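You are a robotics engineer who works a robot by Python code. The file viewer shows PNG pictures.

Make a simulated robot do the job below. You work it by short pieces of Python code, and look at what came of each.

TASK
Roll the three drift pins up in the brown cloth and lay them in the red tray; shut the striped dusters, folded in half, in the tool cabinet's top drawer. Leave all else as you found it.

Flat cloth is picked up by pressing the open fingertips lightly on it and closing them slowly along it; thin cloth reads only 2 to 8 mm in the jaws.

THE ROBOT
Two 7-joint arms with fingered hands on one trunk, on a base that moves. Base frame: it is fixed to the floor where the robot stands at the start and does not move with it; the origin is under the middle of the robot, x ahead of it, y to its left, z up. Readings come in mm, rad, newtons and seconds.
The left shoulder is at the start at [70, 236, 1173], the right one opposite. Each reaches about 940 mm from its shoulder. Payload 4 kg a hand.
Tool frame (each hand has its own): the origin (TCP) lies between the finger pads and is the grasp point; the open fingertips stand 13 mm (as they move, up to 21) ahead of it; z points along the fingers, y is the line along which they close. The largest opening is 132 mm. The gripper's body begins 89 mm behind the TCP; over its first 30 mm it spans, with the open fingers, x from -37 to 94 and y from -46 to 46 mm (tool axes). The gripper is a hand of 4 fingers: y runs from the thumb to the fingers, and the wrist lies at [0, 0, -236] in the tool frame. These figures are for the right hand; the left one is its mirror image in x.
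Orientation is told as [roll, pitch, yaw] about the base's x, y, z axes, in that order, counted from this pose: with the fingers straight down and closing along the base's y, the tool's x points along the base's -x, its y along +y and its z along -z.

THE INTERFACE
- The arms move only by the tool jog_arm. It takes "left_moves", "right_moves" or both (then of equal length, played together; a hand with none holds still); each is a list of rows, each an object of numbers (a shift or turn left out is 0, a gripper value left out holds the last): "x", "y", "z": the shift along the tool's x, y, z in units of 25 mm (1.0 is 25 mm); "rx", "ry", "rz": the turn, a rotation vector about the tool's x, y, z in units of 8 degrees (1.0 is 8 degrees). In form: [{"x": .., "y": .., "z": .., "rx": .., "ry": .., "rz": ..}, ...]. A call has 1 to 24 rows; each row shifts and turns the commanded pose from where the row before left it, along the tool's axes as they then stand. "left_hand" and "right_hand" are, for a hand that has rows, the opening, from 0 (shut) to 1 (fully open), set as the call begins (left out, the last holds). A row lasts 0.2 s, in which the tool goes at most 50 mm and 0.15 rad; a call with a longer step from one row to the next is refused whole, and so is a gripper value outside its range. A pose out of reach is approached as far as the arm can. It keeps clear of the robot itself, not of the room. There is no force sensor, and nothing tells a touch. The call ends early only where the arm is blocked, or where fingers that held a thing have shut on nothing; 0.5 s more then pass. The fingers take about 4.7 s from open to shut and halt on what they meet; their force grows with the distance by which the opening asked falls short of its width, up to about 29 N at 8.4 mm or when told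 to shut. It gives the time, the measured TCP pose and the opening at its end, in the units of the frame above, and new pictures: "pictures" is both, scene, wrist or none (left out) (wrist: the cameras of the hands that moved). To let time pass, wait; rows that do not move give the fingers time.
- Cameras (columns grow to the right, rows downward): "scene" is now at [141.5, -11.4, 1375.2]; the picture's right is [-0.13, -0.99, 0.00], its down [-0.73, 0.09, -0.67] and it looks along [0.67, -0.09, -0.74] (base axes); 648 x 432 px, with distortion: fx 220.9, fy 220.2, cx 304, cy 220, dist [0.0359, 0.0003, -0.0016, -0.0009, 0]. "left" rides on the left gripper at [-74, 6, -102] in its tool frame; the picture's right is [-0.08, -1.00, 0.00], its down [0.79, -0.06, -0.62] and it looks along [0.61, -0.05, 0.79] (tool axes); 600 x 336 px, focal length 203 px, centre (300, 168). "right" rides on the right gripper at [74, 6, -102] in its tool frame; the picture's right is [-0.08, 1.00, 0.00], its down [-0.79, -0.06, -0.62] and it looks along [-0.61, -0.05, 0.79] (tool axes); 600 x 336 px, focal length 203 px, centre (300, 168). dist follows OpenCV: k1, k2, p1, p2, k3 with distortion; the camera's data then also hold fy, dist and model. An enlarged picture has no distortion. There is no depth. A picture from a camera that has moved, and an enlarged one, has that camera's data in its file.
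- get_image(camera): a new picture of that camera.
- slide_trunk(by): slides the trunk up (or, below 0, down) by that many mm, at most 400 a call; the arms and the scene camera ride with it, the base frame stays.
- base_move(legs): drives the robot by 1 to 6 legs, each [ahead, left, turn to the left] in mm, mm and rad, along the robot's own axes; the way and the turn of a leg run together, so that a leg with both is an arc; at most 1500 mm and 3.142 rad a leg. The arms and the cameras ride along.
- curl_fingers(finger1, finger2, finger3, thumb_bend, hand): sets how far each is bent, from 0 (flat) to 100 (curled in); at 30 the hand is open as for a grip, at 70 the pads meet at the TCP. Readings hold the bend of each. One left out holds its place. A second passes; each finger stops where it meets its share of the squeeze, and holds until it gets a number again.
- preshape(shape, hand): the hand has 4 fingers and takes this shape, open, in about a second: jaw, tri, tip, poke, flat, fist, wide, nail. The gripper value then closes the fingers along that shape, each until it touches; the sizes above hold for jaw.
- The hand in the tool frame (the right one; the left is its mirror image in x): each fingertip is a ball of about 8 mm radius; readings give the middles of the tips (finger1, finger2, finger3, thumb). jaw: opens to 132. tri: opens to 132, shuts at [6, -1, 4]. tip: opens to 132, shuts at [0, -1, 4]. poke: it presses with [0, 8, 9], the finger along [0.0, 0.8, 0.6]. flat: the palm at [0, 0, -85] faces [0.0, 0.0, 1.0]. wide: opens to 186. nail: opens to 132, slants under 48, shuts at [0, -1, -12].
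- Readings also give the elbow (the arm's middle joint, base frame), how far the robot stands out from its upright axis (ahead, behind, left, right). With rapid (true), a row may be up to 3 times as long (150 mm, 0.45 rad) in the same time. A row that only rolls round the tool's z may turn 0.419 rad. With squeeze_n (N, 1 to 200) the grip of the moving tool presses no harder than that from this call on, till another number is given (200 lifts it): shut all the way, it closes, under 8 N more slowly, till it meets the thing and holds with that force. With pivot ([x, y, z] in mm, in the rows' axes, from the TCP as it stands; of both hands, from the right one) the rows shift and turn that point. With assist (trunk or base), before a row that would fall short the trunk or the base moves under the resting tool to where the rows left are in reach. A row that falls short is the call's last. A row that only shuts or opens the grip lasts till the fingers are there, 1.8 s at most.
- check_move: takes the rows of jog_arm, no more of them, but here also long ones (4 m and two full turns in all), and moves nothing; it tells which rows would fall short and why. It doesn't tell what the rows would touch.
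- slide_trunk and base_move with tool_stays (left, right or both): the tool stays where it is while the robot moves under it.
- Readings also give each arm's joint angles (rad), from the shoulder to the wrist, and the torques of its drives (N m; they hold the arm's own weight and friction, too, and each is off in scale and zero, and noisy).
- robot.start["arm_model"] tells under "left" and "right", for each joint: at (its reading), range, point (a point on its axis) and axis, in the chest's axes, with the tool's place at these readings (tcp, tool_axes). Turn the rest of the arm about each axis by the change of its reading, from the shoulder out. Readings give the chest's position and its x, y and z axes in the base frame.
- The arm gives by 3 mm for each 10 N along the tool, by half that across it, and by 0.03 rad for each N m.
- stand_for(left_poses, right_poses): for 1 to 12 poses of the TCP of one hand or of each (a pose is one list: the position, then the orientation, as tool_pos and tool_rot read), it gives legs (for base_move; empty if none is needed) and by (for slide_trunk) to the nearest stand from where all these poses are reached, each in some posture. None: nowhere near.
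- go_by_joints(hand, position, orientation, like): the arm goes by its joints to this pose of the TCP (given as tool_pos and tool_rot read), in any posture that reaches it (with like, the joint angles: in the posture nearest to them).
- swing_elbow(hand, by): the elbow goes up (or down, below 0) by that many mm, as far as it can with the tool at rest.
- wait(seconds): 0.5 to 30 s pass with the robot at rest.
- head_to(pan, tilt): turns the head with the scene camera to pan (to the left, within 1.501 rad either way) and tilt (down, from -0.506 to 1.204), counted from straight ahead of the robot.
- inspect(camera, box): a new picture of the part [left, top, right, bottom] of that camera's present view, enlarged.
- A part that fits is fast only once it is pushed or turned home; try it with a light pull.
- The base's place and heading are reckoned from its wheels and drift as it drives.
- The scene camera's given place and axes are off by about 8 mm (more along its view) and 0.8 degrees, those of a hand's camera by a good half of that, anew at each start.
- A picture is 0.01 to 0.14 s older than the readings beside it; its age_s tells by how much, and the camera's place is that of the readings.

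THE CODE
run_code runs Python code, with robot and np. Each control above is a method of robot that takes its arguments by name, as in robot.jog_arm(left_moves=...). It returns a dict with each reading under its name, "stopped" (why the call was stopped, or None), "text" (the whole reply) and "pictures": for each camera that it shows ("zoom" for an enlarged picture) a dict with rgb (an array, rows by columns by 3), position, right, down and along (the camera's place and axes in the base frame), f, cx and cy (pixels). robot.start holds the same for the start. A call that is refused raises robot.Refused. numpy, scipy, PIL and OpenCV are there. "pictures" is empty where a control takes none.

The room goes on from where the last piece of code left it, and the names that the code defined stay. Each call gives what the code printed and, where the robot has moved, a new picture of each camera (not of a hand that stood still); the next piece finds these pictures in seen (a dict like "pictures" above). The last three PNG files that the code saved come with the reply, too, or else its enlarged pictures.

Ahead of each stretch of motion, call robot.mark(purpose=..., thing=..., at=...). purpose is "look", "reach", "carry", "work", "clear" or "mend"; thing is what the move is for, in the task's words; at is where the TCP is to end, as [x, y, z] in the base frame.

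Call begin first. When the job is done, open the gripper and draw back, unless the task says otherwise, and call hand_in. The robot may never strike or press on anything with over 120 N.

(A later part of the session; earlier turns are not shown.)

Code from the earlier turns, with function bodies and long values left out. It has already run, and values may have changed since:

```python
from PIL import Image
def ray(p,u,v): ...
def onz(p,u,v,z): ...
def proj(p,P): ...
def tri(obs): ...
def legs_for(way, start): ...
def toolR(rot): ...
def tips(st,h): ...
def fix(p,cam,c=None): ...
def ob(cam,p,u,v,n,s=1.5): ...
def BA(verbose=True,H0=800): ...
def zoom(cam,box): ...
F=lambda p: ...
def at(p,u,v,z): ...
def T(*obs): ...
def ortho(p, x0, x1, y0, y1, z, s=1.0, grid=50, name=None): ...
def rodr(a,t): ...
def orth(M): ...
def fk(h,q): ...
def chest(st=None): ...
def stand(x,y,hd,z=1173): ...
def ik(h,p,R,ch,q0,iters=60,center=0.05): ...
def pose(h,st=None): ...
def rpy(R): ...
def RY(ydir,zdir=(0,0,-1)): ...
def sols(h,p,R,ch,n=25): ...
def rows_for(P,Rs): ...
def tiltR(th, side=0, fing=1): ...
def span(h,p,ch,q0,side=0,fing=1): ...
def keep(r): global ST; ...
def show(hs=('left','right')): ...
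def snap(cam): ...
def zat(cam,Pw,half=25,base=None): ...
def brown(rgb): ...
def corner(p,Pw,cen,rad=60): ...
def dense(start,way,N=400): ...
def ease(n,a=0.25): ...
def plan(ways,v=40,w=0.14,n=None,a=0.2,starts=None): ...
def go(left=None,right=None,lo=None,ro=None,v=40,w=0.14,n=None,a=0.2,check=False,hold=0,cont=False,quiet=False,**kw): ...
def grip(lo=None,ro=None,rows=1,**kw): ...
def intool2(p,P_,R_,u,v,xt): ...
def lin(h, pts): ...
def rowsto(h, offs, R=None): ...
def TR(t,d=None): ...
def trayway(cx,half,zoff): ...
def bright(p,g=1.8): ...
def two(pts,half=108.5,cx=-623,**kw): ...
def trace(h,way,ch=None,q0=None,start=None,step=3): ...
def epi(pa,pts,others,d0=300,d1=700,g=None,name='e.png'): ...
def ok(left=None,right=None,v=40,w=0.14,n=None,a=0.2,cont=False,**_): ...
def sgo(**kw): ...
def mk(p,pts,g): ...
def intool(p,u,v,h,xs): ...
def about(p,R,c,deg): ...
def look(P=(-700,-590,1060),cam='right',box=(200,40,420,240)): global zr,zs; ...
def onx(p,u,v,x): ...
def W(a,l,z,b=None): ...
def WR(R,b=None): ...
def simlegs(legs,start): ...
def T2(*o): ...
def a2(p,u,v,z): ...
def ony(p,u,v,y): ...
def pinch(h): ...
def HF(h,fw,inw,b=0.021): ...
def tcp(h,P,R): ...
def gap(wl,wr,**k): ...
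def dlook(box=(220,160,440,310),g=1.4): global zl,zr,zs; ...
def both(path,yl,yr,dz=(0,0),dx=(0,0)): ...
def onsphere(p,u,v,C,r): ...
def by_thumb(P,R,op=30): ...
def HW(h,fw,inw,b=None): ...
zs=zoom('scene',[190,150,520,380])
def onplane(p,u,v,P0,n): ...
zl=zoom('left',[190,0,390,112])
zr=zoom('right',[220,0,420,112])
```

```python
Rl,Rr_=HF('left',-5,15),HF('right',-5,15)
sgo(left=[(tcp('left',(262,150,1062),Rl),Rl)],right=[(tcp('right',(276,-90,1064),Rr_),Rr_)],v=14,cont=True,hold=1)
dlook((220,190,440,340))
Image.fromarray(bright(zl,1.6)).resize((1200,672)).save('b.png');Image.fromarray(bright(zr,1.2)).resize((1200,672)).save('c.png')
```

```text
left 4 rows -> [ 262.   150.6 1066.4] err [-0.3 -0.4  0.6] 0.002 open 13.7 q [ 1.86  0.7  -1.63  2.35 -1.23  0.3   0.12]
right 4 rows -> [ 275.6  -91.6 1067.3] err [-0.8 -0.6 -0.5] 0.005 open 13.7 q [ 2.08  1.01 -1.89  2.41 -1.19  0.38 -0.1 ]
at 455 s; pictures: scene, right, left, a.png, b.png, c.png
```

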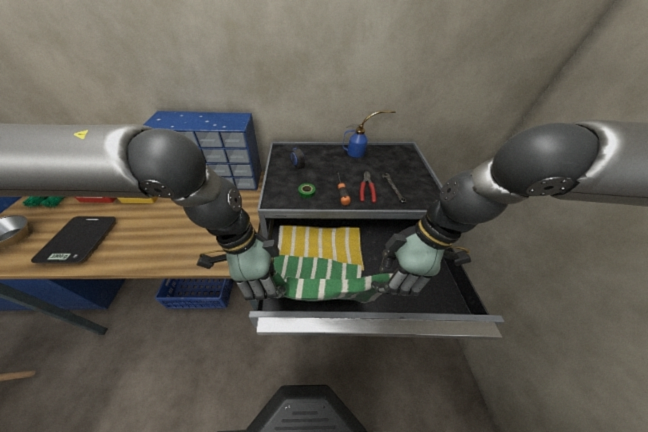

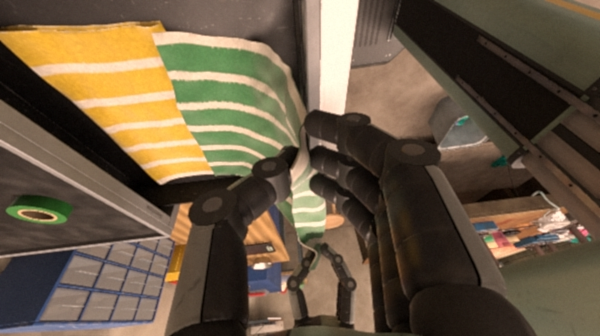

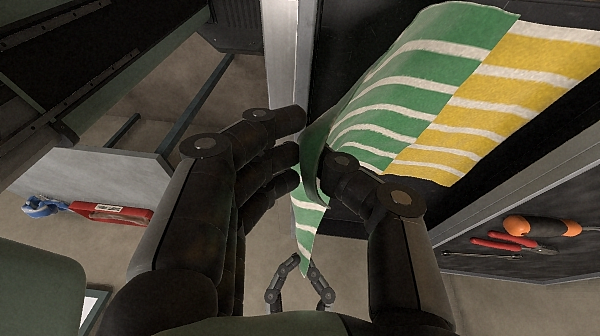

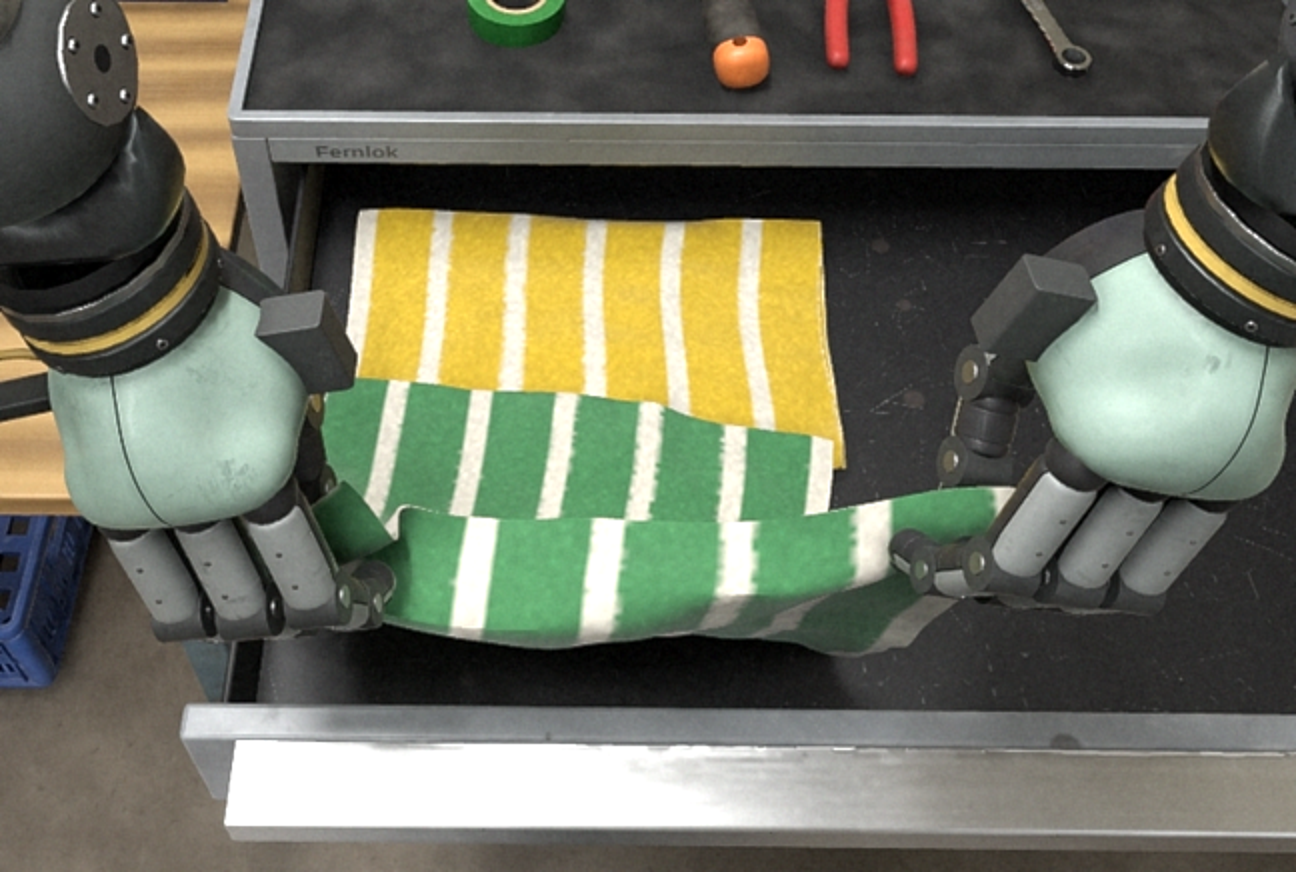

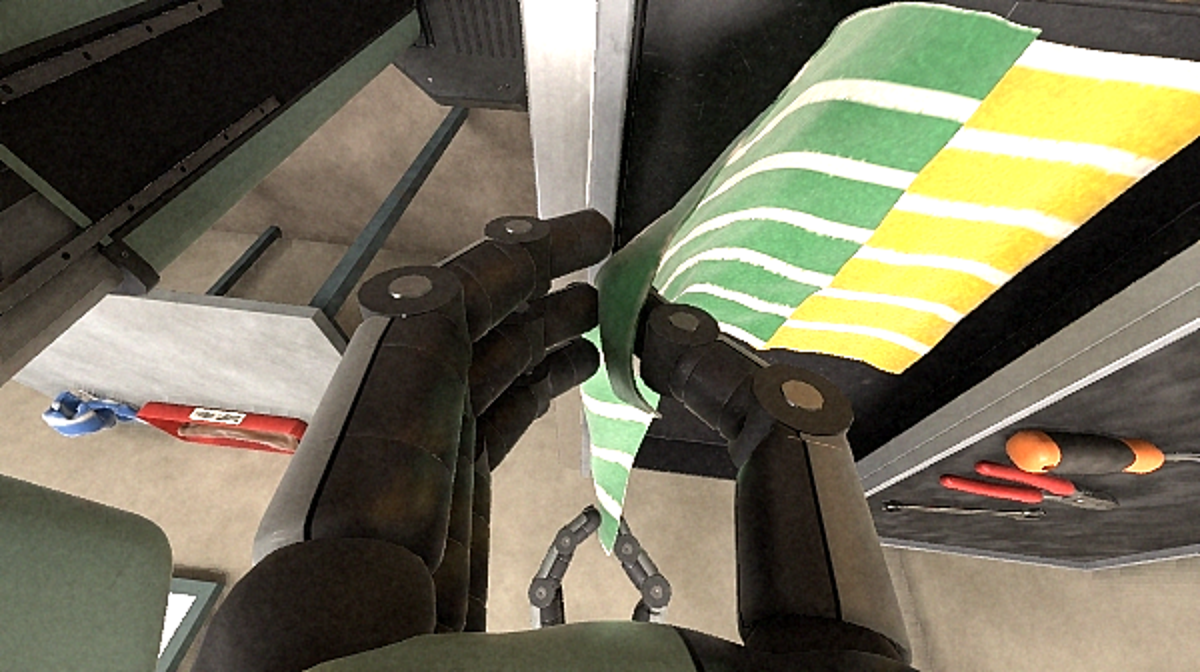

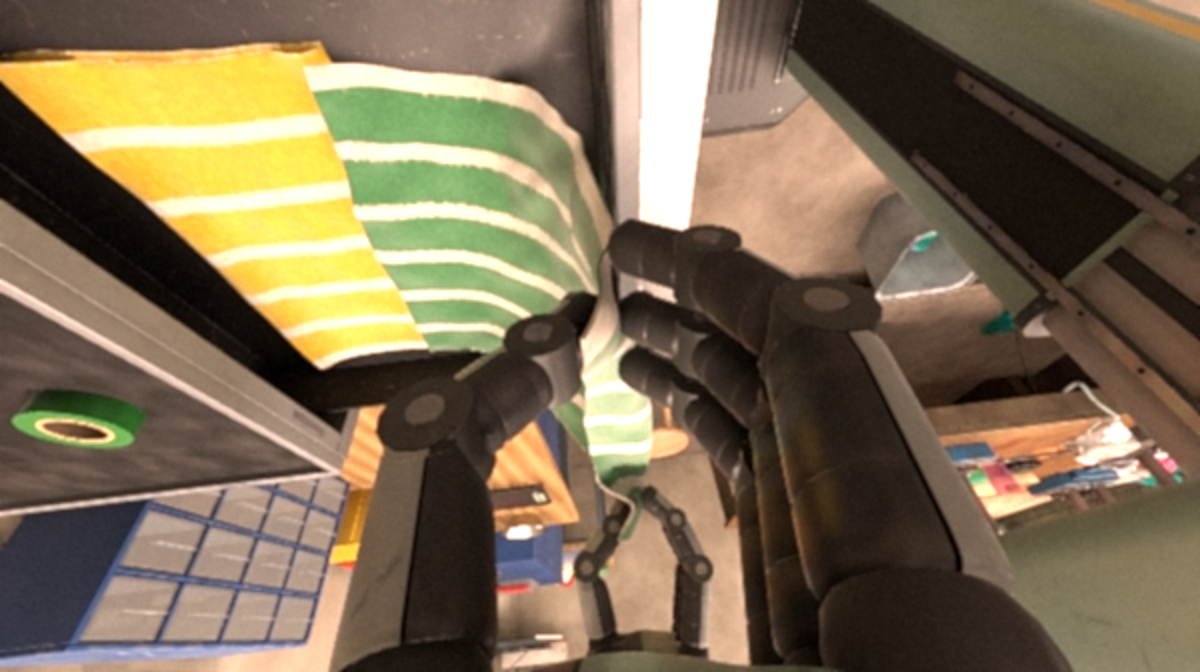

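```python
robot.mark(purpose='mend',thing='green striped duster, lay its lower half square',at=[400,30,1170])
sgo(**both([(330,1125,-2,19),(398,1178,1,23)],150,-90,dz=(-16,0),dx=(0,4)),v=20,cont=True,hold=1)
dlook((220,190,440,340))
Image.fromarray(bright(zl,1.6)).resize((1200,672)).save('b.png');Image.fromarray(bright(zr,1.2)).resize((1200,672)).save('c.png')
```

```text
left 11 rows -> [ 397.4  151.  1166.4] err [-0.5 -0.6  0.7] 0.004 open 13.7 q [ 1.98  0.69 -1.6   1.93 -1.26  0.47 -0.21]
right 11 rows -> [ 401.3  -92.  1181.9] err [-0.7 -0.4  0.2] 0.005 open 13.7 q [ 2.21  0.94 -1.84  1.98 -1.25  0.6  -0.37]
at 458 s; pictures: scene, right, left, a.png, b.png, c.png
```

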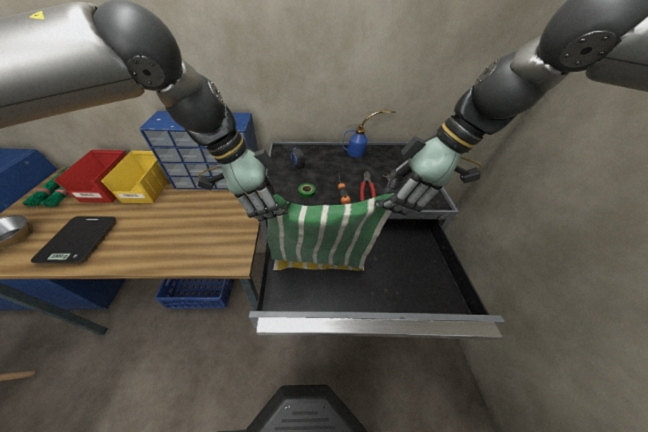

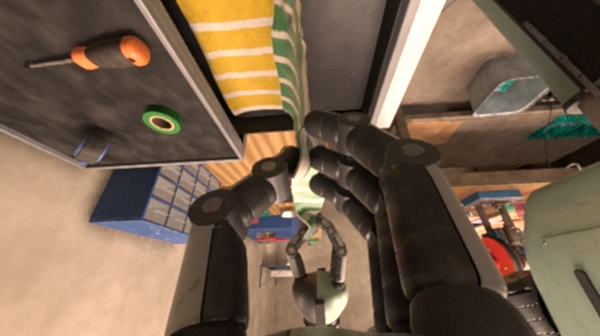

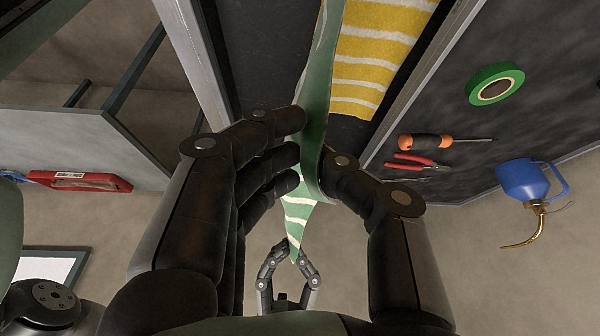

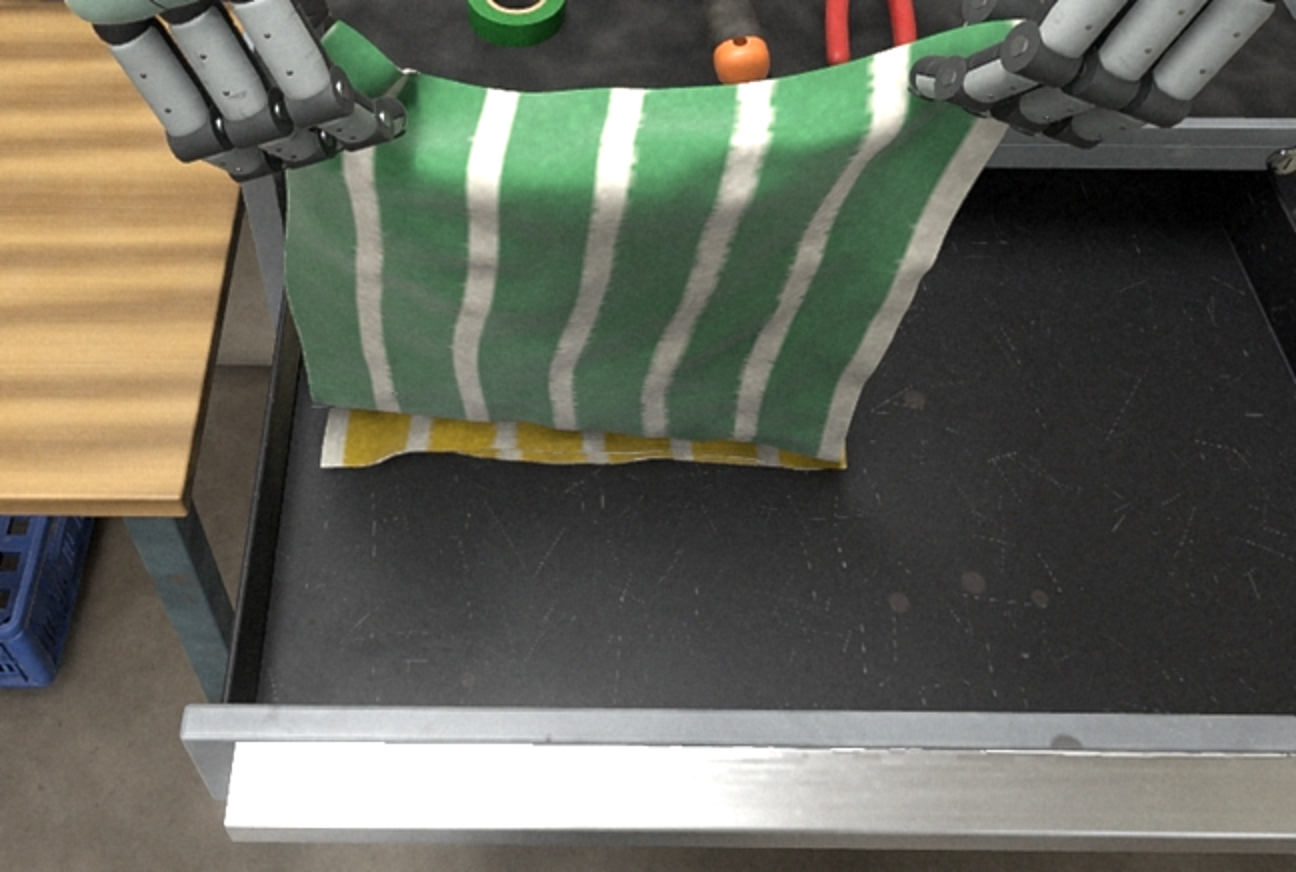

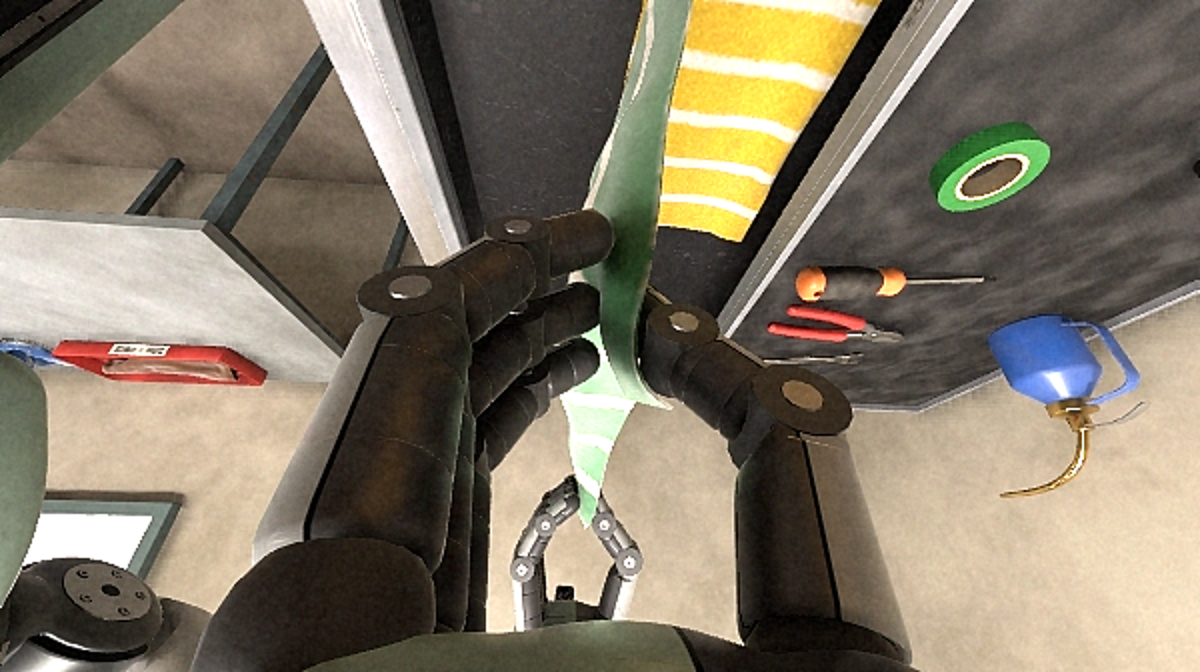

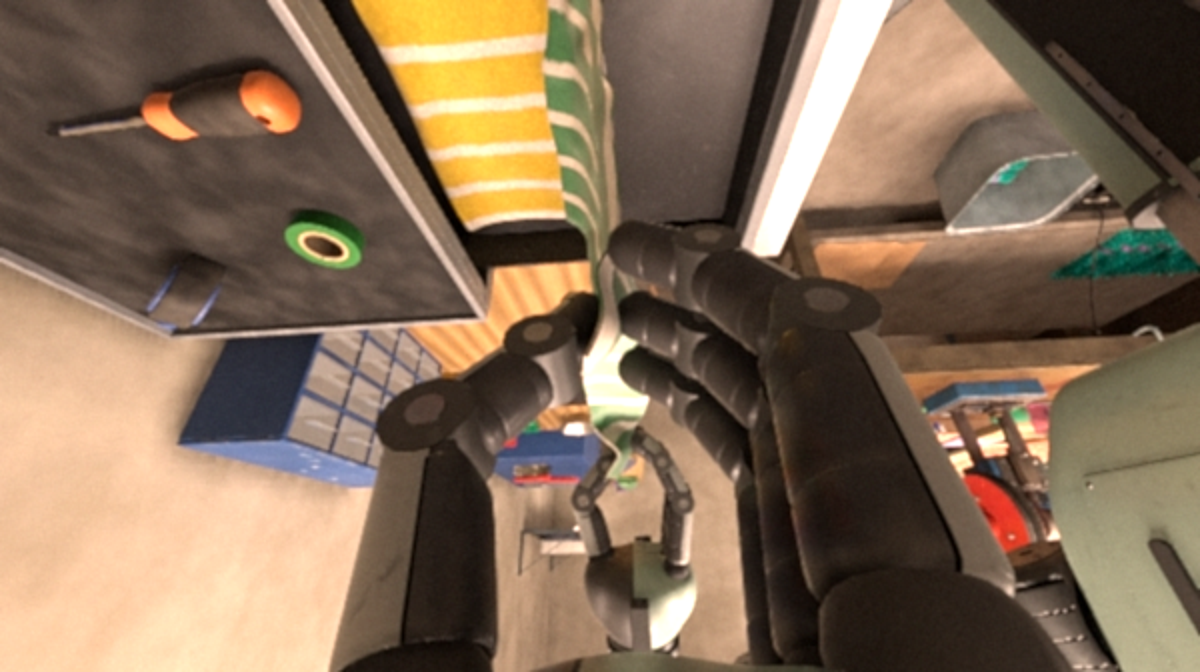

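```python
print('hem scene',[a2(zs,u,v,862) for u,v in ((313,403),(390,412),(476,420),(566,430),(656,437),(744,442),(843,460))])
print('hem right cam',[a2(zr,u,v,861) for u,v in ((548,5),(545,68),(550,115),(557,160),(562,195),(567,222))])
for nm,pp in (('s1',((358,160),(369,250),(372,350),(390,412))),('s3',((627,95),(598,260),(565,370),(566,430))),('s5',((890,60),(805,260),(755,380),(744,442)))):
    print(nm,[onx(zs,u/2,v/2,x) for (u,v),x in zip(pp,(400,400,412,435))])
```

```text
hem scene [array([449.7, 192. , 862. ]), array([445. , 146.5, 862. ]), array([441.1,  96.5, 862. ]), array([436.1,  44.6, 862. ]), array([433. ,  -6.8, 862. ]), array([431.3, -56.7, 862. ]), array([ 421.4, -111.4,  862. ])]
hem right cam [array([444. , -52.4, 861. ]), array([454.7,  -6.3, 861. ]), array([457.5,  37.1, 861. ]), array([458.4,  88.4, 861. ]), array([459.8, 136.9, 861. ]), array([459.6, 181.3, 861. ])]
s1 [array([ 400. ,  138. , 1129.5]), array([ 400. ,  138.1, 1071.2]), array([412. , 145.2, 975.4]), array([435. , 144.6, 878.6])]
s3 [array([ 400. ,   33.1, 1169.3]), array([ 400. ,   38.4, 1067.8]), array([412. ,  48.9, 961.6]), array([435. ,  44.6, 863.8])]
s5 [array([ 400. ,  -60.7, 1189.9]), array([ 400. ,  -50.8, 1071.2]), array([412. , -47.2, 956.8]), array([435. , -58. , 855.6])]
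at 458 s; pictures: none, as the robot has not moved
```

```python
sgo(**both([(418,1195,2,24),(440,1204,3,25)],142,-99,dz=(-20,0),dx=(-6,10)),v=14,cont=True,hold=3)
dlook((220,190,440,340))
zl=zoom('left',[190,0,390,112]);zr=zoom('right',[220,0,420,112])
Image.fromarray(bright(zl,2.0)).resize((1200,672)).save('b.png');Image.fromarray(bright(zr,1.4)).resize((1200,672)).save('c.png')
```

```text
left 8 rows -> [ 433.4  143.  1187.9] err [-0.4 -0.7  0.3] 0.004 open 13.7 q [ 1.99  0.65 -1.6   1.79 -1.26  0.49 -0.28]
right 8 rows -> [ 449.8 -101.7 1207.7] err [-0.  -1.   0.1] 0.004 open 13.7 q [ 2.21  0.88 -1.85  1.79 -1.28  0.64 -0.49]
at 461 s; pictures: scene, right, left, a.png, b.png, c.png
```

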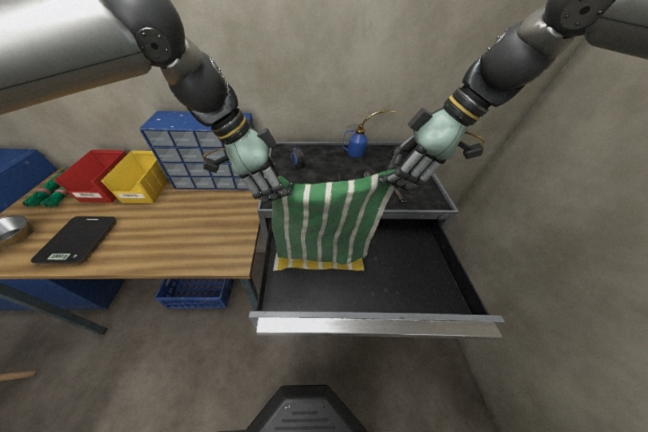

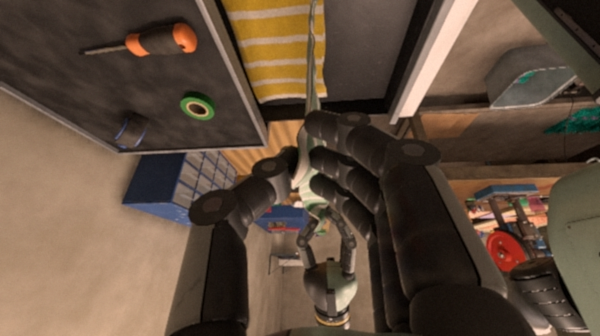

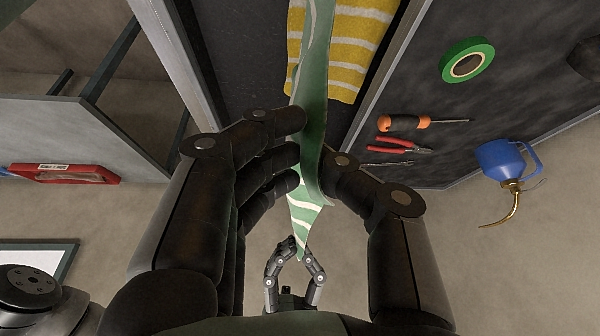

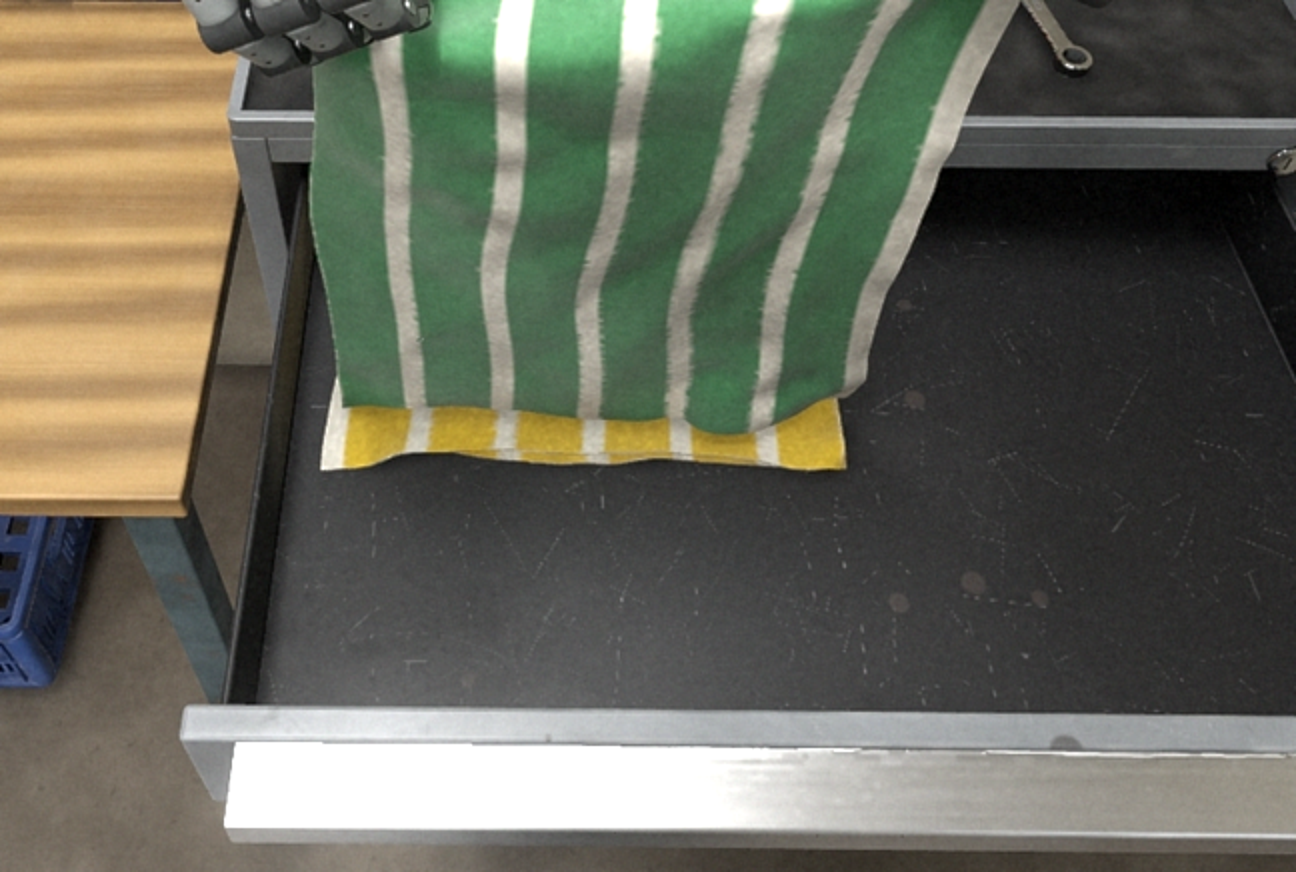

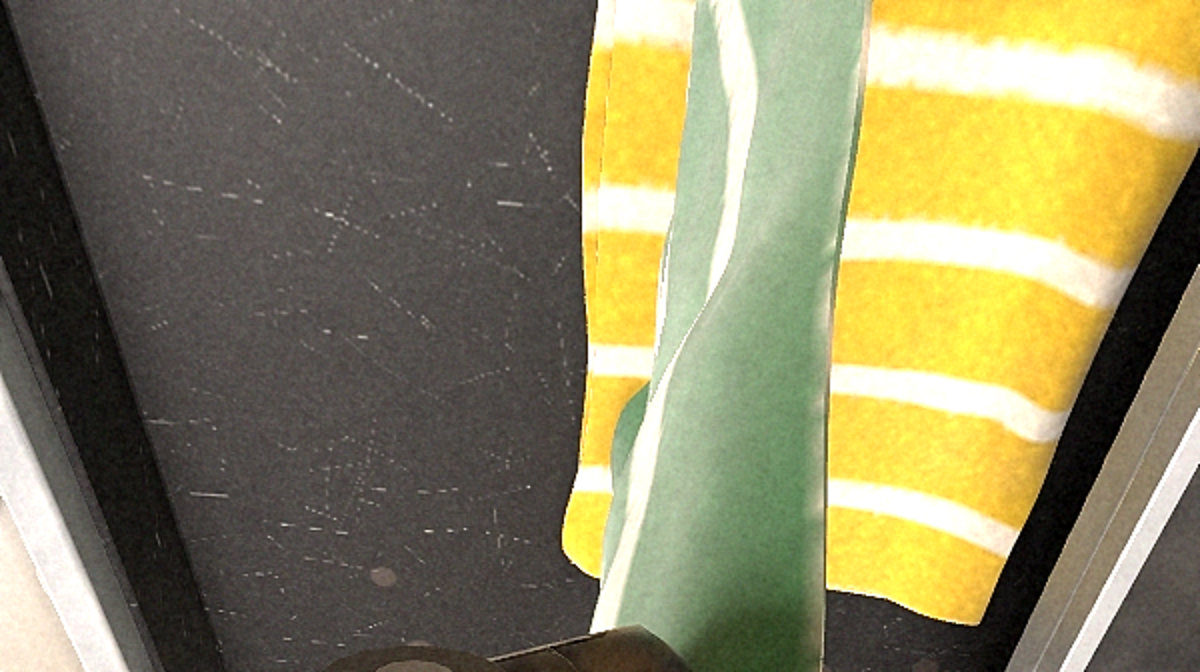

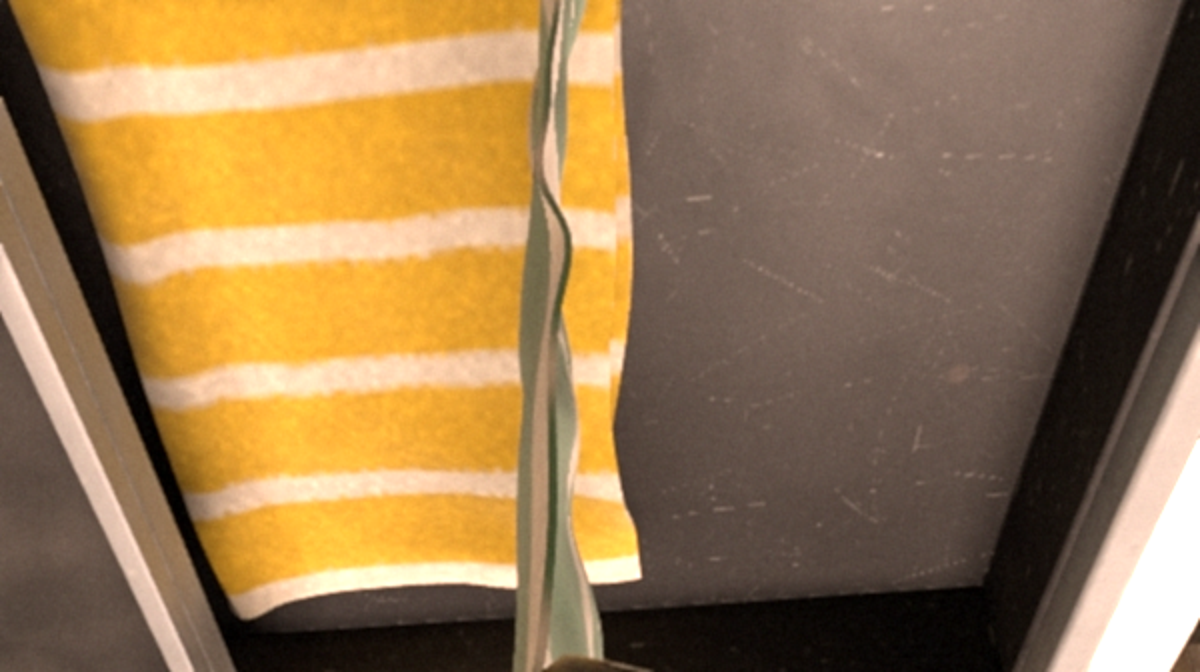

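```python
robot.mark(purpose='work',thing='green striped duster, lay its lower half in the drawer',at=[295,28,1050])
def both2(path,yl,yr):
    wl=[(tcp('left',(x+dx,yl+dy,z+dz),HF('left',f,i)),HF('left',f,i)) for x,z,f,i,dx,dy,dz in path]
    wr=[(tcp('right',(x,yr+dy,z),HF('right',f,i)),HF('right',f,i)) for x,z,f,i,dx,dy,dz in path]
    return dict(left=wl,right=wr)
sgo(**both2([(438,1193,3,25,-14,2,-20),(403,1175,1,23,-10,4,-20),(348,1122,-2,19,-5,6,-20),(296,1064,-5,15,-2,7,-20)],142,-99),v=16,cont=True,hold=1)
dlook((220,190,440,340))
Image.fromarray(bright(zl,1.6)).resize((1200,672)).save('b.png');Image.fromarray(bright(zr,1.2)).resize((1200,672)).save('c.png')
```

```text
left 16 rows -> [ 294.3  149.3 1048.3] err [-0.  -0.7  0.5] 0.002 open 13.7 q [ 1.82  0.68 -1.67  2.23 -1.23  0.27  0.01]
right 16 rows -> [ 296.2  -93.5 1068.5] err [-0.2 -0.5  0.7] 0.005 open 13.7 q [ 2.07  1.   -1.9   2.34 -1.2   0.39 -0.16]
at 465 s; pictures: scene, right, left, a.png, b.png, c.png
```

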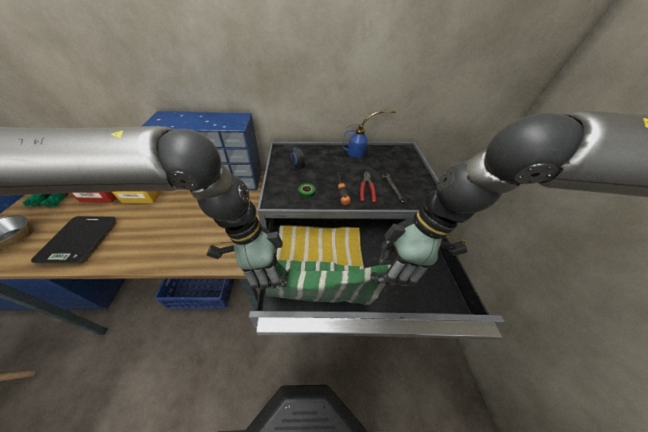

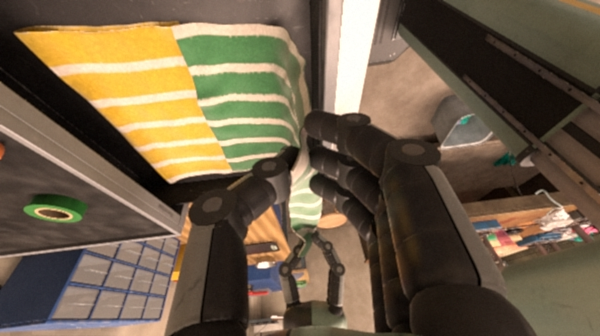

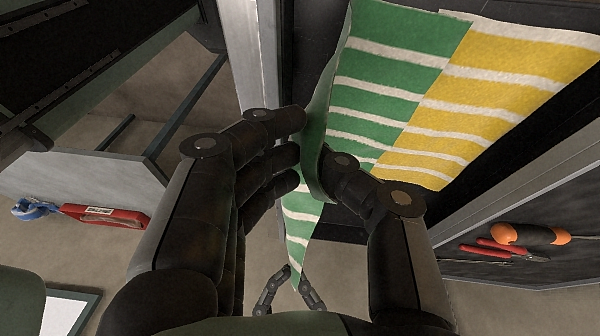

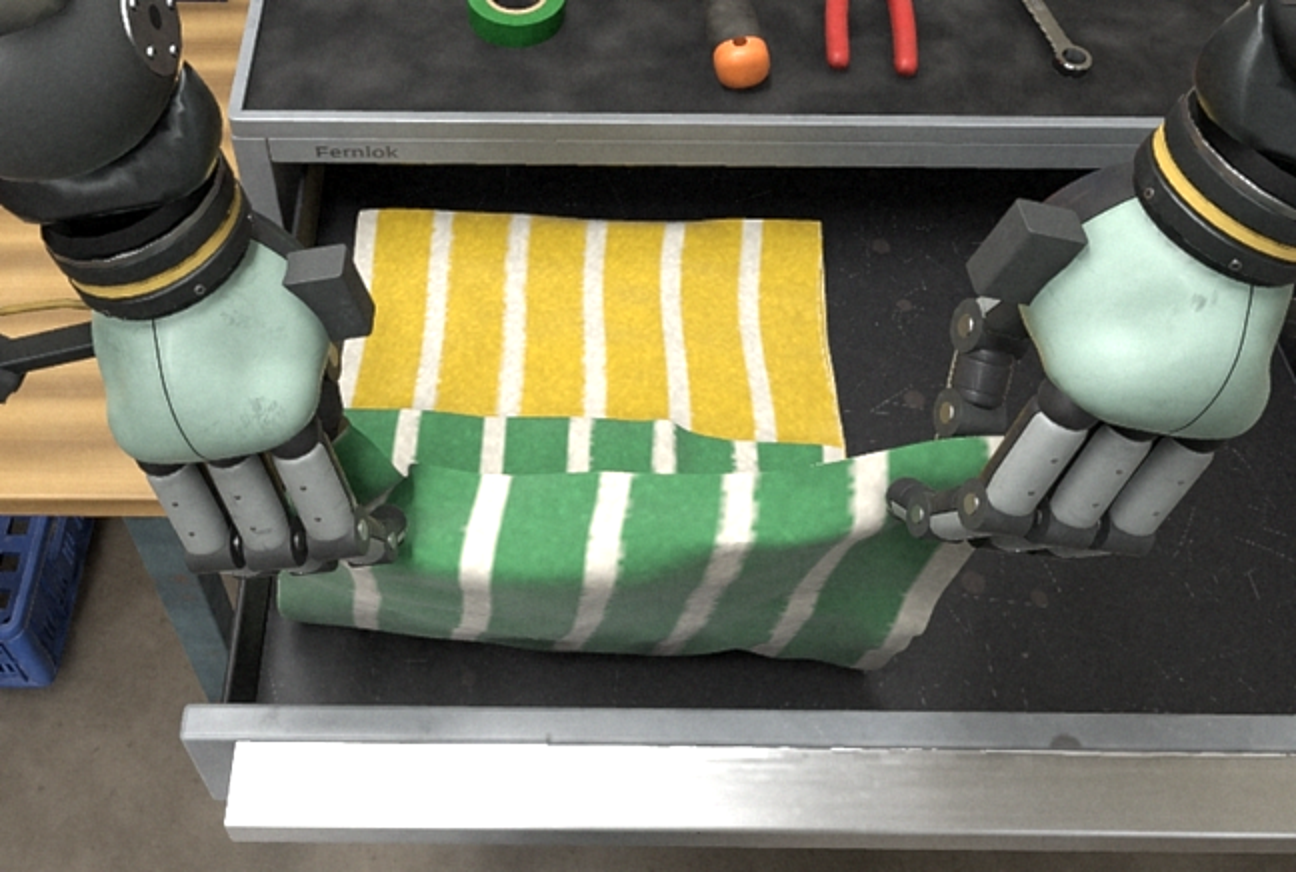

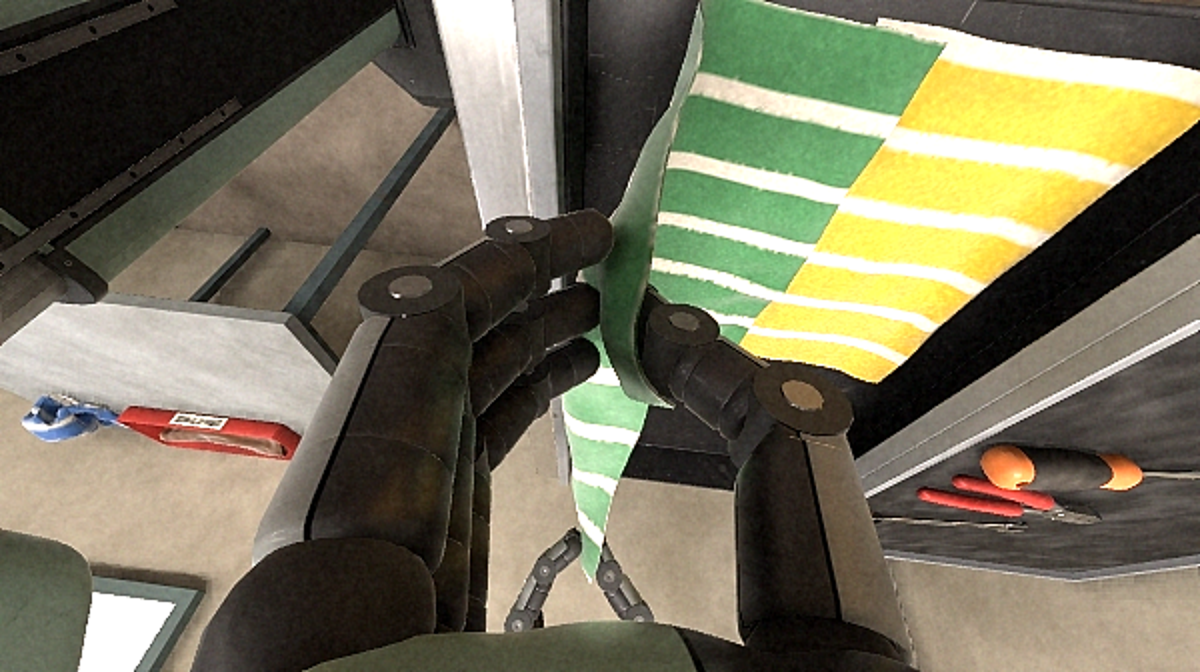

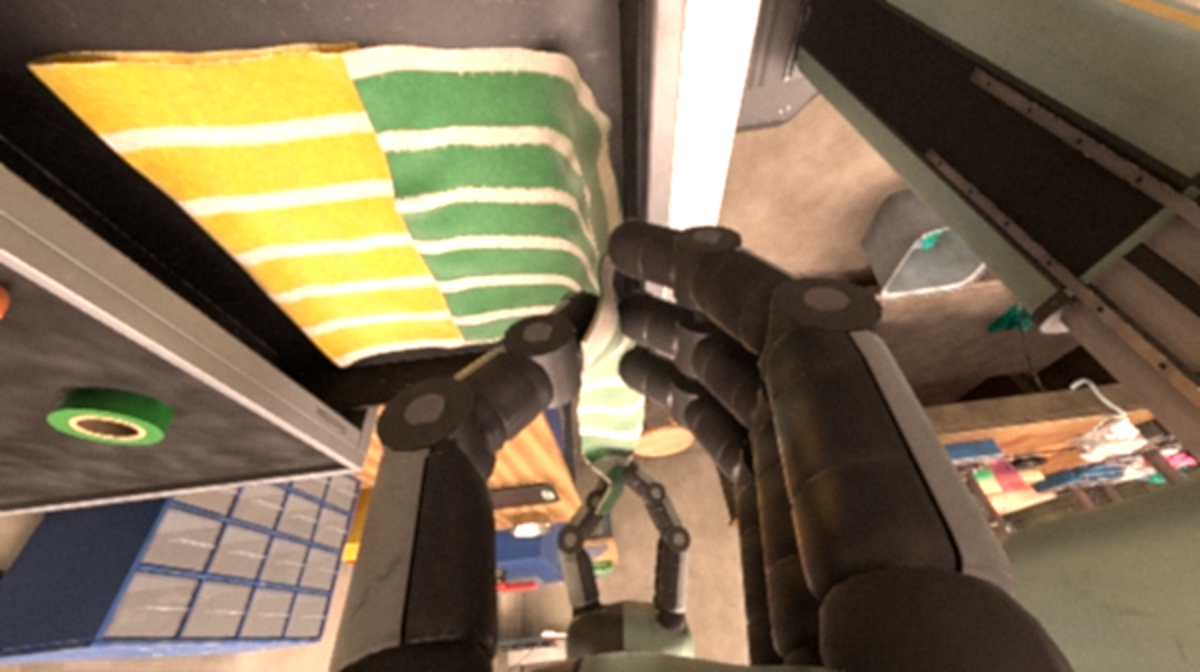

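```python
print('hem scene',[a2(zs,u,v,862) for u,v in ((345,409),(410,409),(582,418),(668,421),(745,441),(842,447))])
print('left cam: corner',a2(zl,945,44,866),'bend',a2(zl,705,5,864))
print('right cam: corner',a2(zr,343,55,860),'bend',a2(zr,565,55,858))
print('bend scene',[a2(zs,u,v,866) for u,v in ((280,618),(470,640),(680,655),(865,668))])
```

```text
hem scene [array([446.1, 172.9, 862. ]), array([447.2, 135.1, 862. ]), array([444.2,  35.3, 862. ]), array([443.7, -14.3, 862. ]), array([431.9, -57.4, 862. ]), array([ 429.7, -112.1,  862. ])]
left cam: corner [444.4 177.1 866. ] bend [321.6 181.2 864. ]
right cam: corner [ 429.7 -110.1  860. ] bend [301.2 -99.7 858. ]
bend scene [array([319.4, 192.1, 866. ]), array([310.9,  93.9, 866. ]), array([306.4, -12.2, 866. ]), array([ 302.6, -104.4,  866. ])]
at 465 s; pictures: none, as the robot has not moved
```

```python
def lr(rows):
    wl=[(tcp('left',l_,HF('left',f,i)),HF('left',f,i)) for l_,r_,f,i in rows]
    wr=[(tcp('right',r_,HF('right',f,i)),HF('right',f,i)) for l_,r_,f,i in rows]
    return dict(left=wl,right=wr)
robot.mark(purpose='work',thing='green striped duster, fold it in half',at=[407,35,888])
sgo(**lr([((292,156,1020),(284,-86,1038),-6,14),((298,160,1000),(287,-83,1017),-7,13),((328,161,963),(327,-82,971),-12,10),((364,160,930),(367,-84,929),-16,7)]),v=16,cont=True)
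dlook((220,200,440,350))
Image.fromarray(bright(zl,1.6)).resize((1200,672)).save('b.png');Image.fromarray(bright(zr,1.1)).resize((1200,672)).save('c.png')
```

```text
left 13 rows -> [365.3 160.1 934. ] err [ 0.2 -0.4  0.2] 0.004 open 13.7 q [ 1.66  0.42 -1.89  1.68 -1.25  0.35 -0.34]
right 13 rows -> [368.2 -85.4 932.5] err [ 0.1 -1.  -0.3] 0.002 open 13.7 q [ 1.78  0.62 -2.07  1.81 -1.16  0.38 -0.41]
at 468 s; pictures: scene, right, left, a.png, b.png, c.png
```

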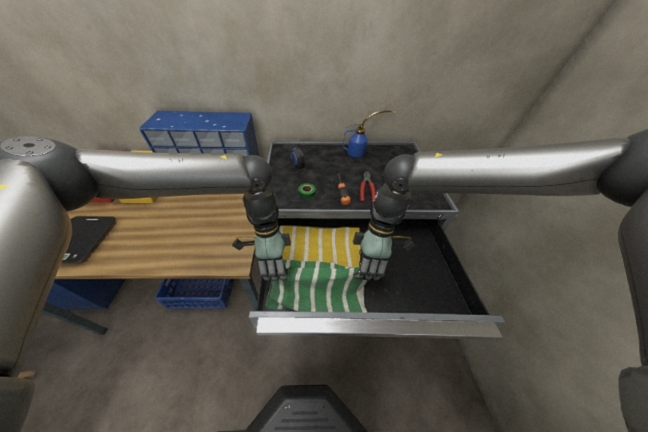

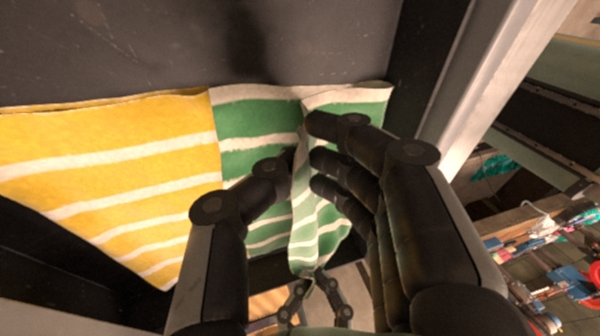

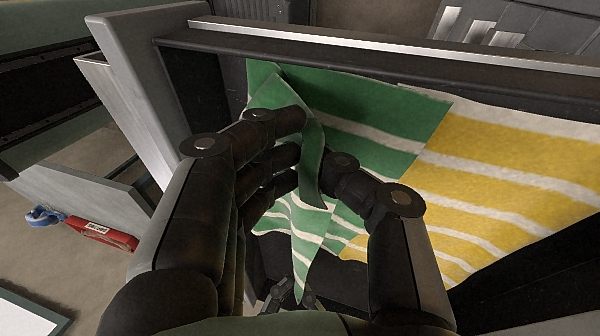

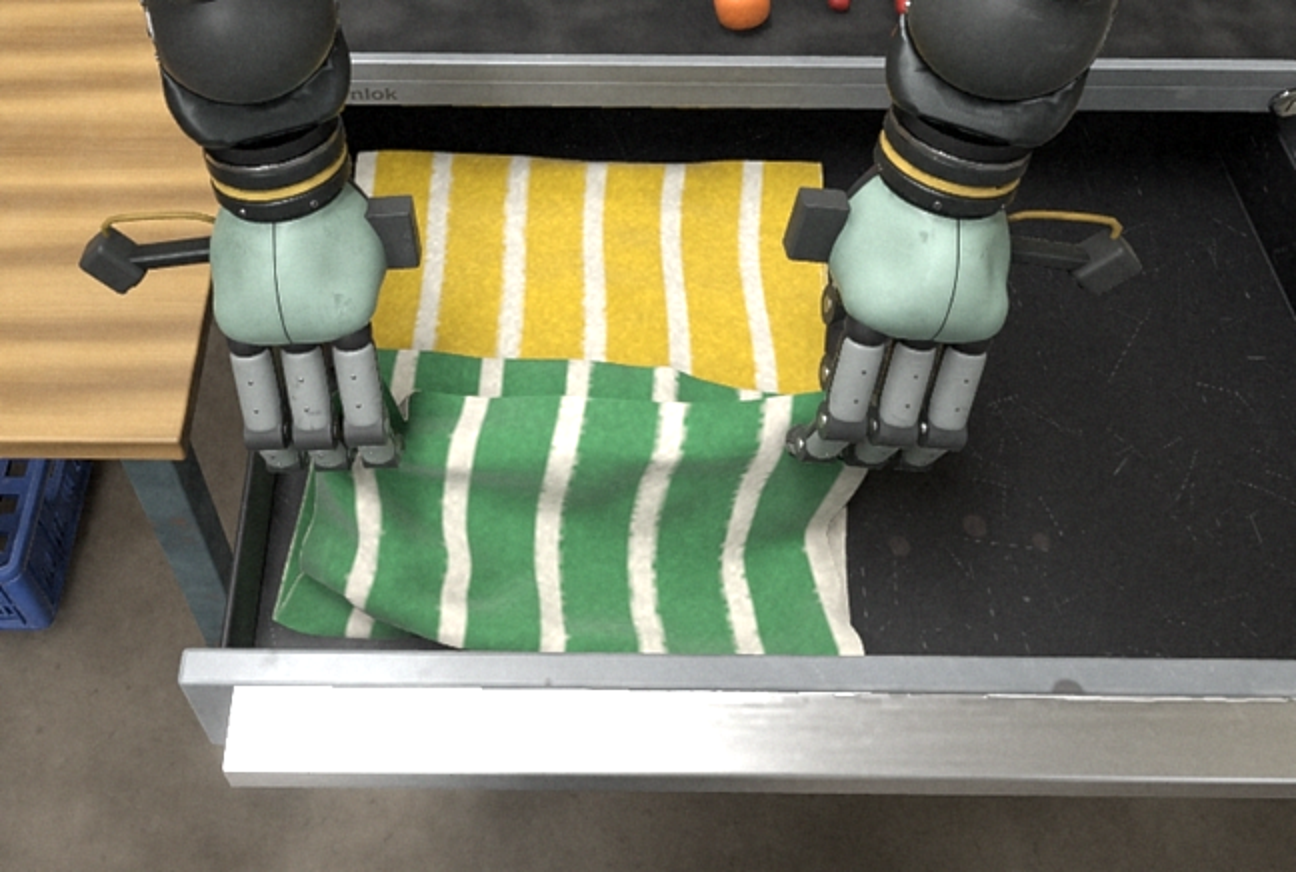

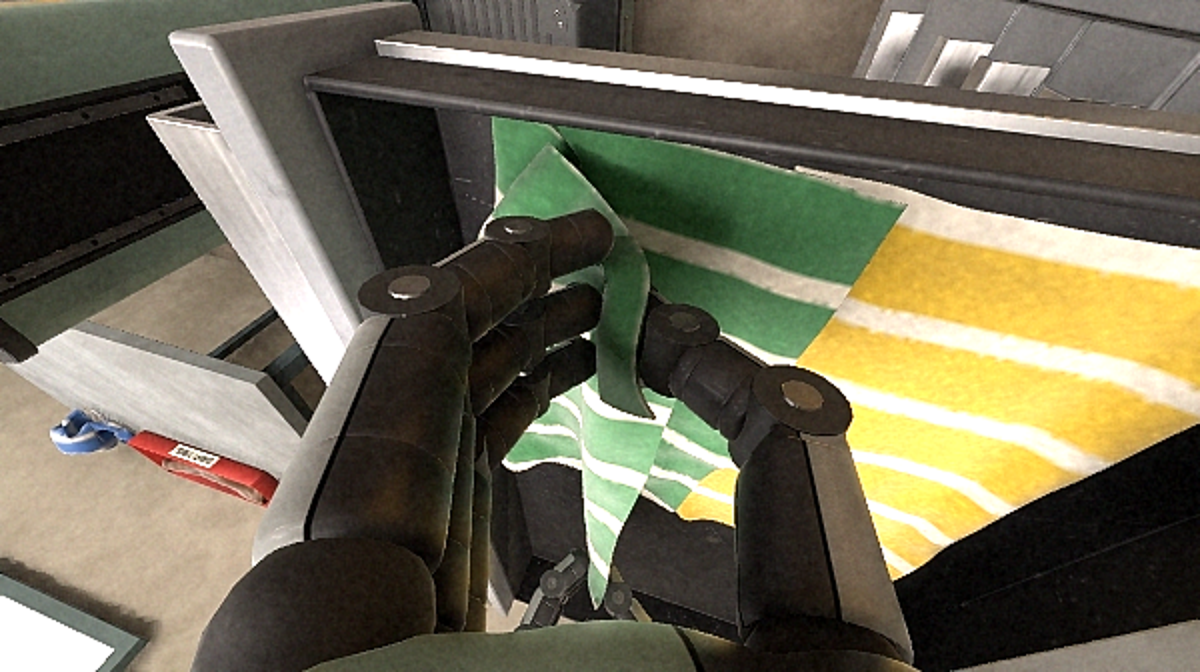

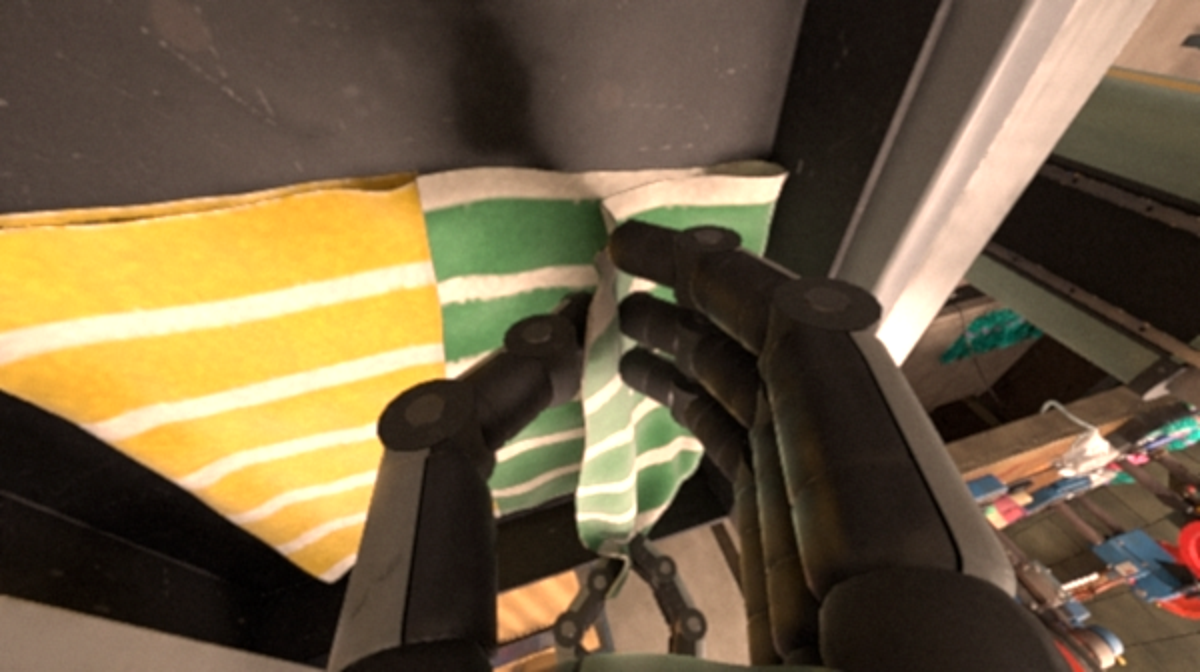

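```python
z2=zoom('scene',[255,270,315,320]);Image.fromarray(bright(z2,1.7)).resize((1296,872)).save('a.png')
z3=zoom('left',[200,40,340,120]);Image.fromarray(bright(z3,2.2)).resize((1200,672)).save('b.png')
print('scene fold',[a2(zs,u,v,860) for u,v in ((273,618),(320,635),(365,638),(450,647))],'pleat',a2(zs,300,573,868))
print('left cam fold',a2(zl,492,120,864),a2(zl,495,190,864),'S',a2(zl,578,165,864),a2(zl,550,146,874),'panel foot',a2(zl,440,125,858))
print('right cam fold',a2(zr,788,172,864),'sag',a2(zr,603,202,864),'panel foot',a2(zr,775,150,853))
```

```text
scene fold [array([292.9, 192. , 860. ]), array([285.2, 167.3, 860. ]), array([284.4, 144.8, 860. ]), array([281.3, 102.3, 860. ])] pleat [313.  180.1 868. ]
left cam fold [293.3 184.1 864. ] [290.4 154.1 864. ] S [330.1 172.4 864. ] [322.1 182.  874. ] panel foot [264.1 176.2 858. ]
right cam fold [261.4 -92.2 864. ] sag [351.8 -92.7 864. ] panel foot [263.1 -98.7 853. ]
at 468 s; pictures: a.png, b.png
```

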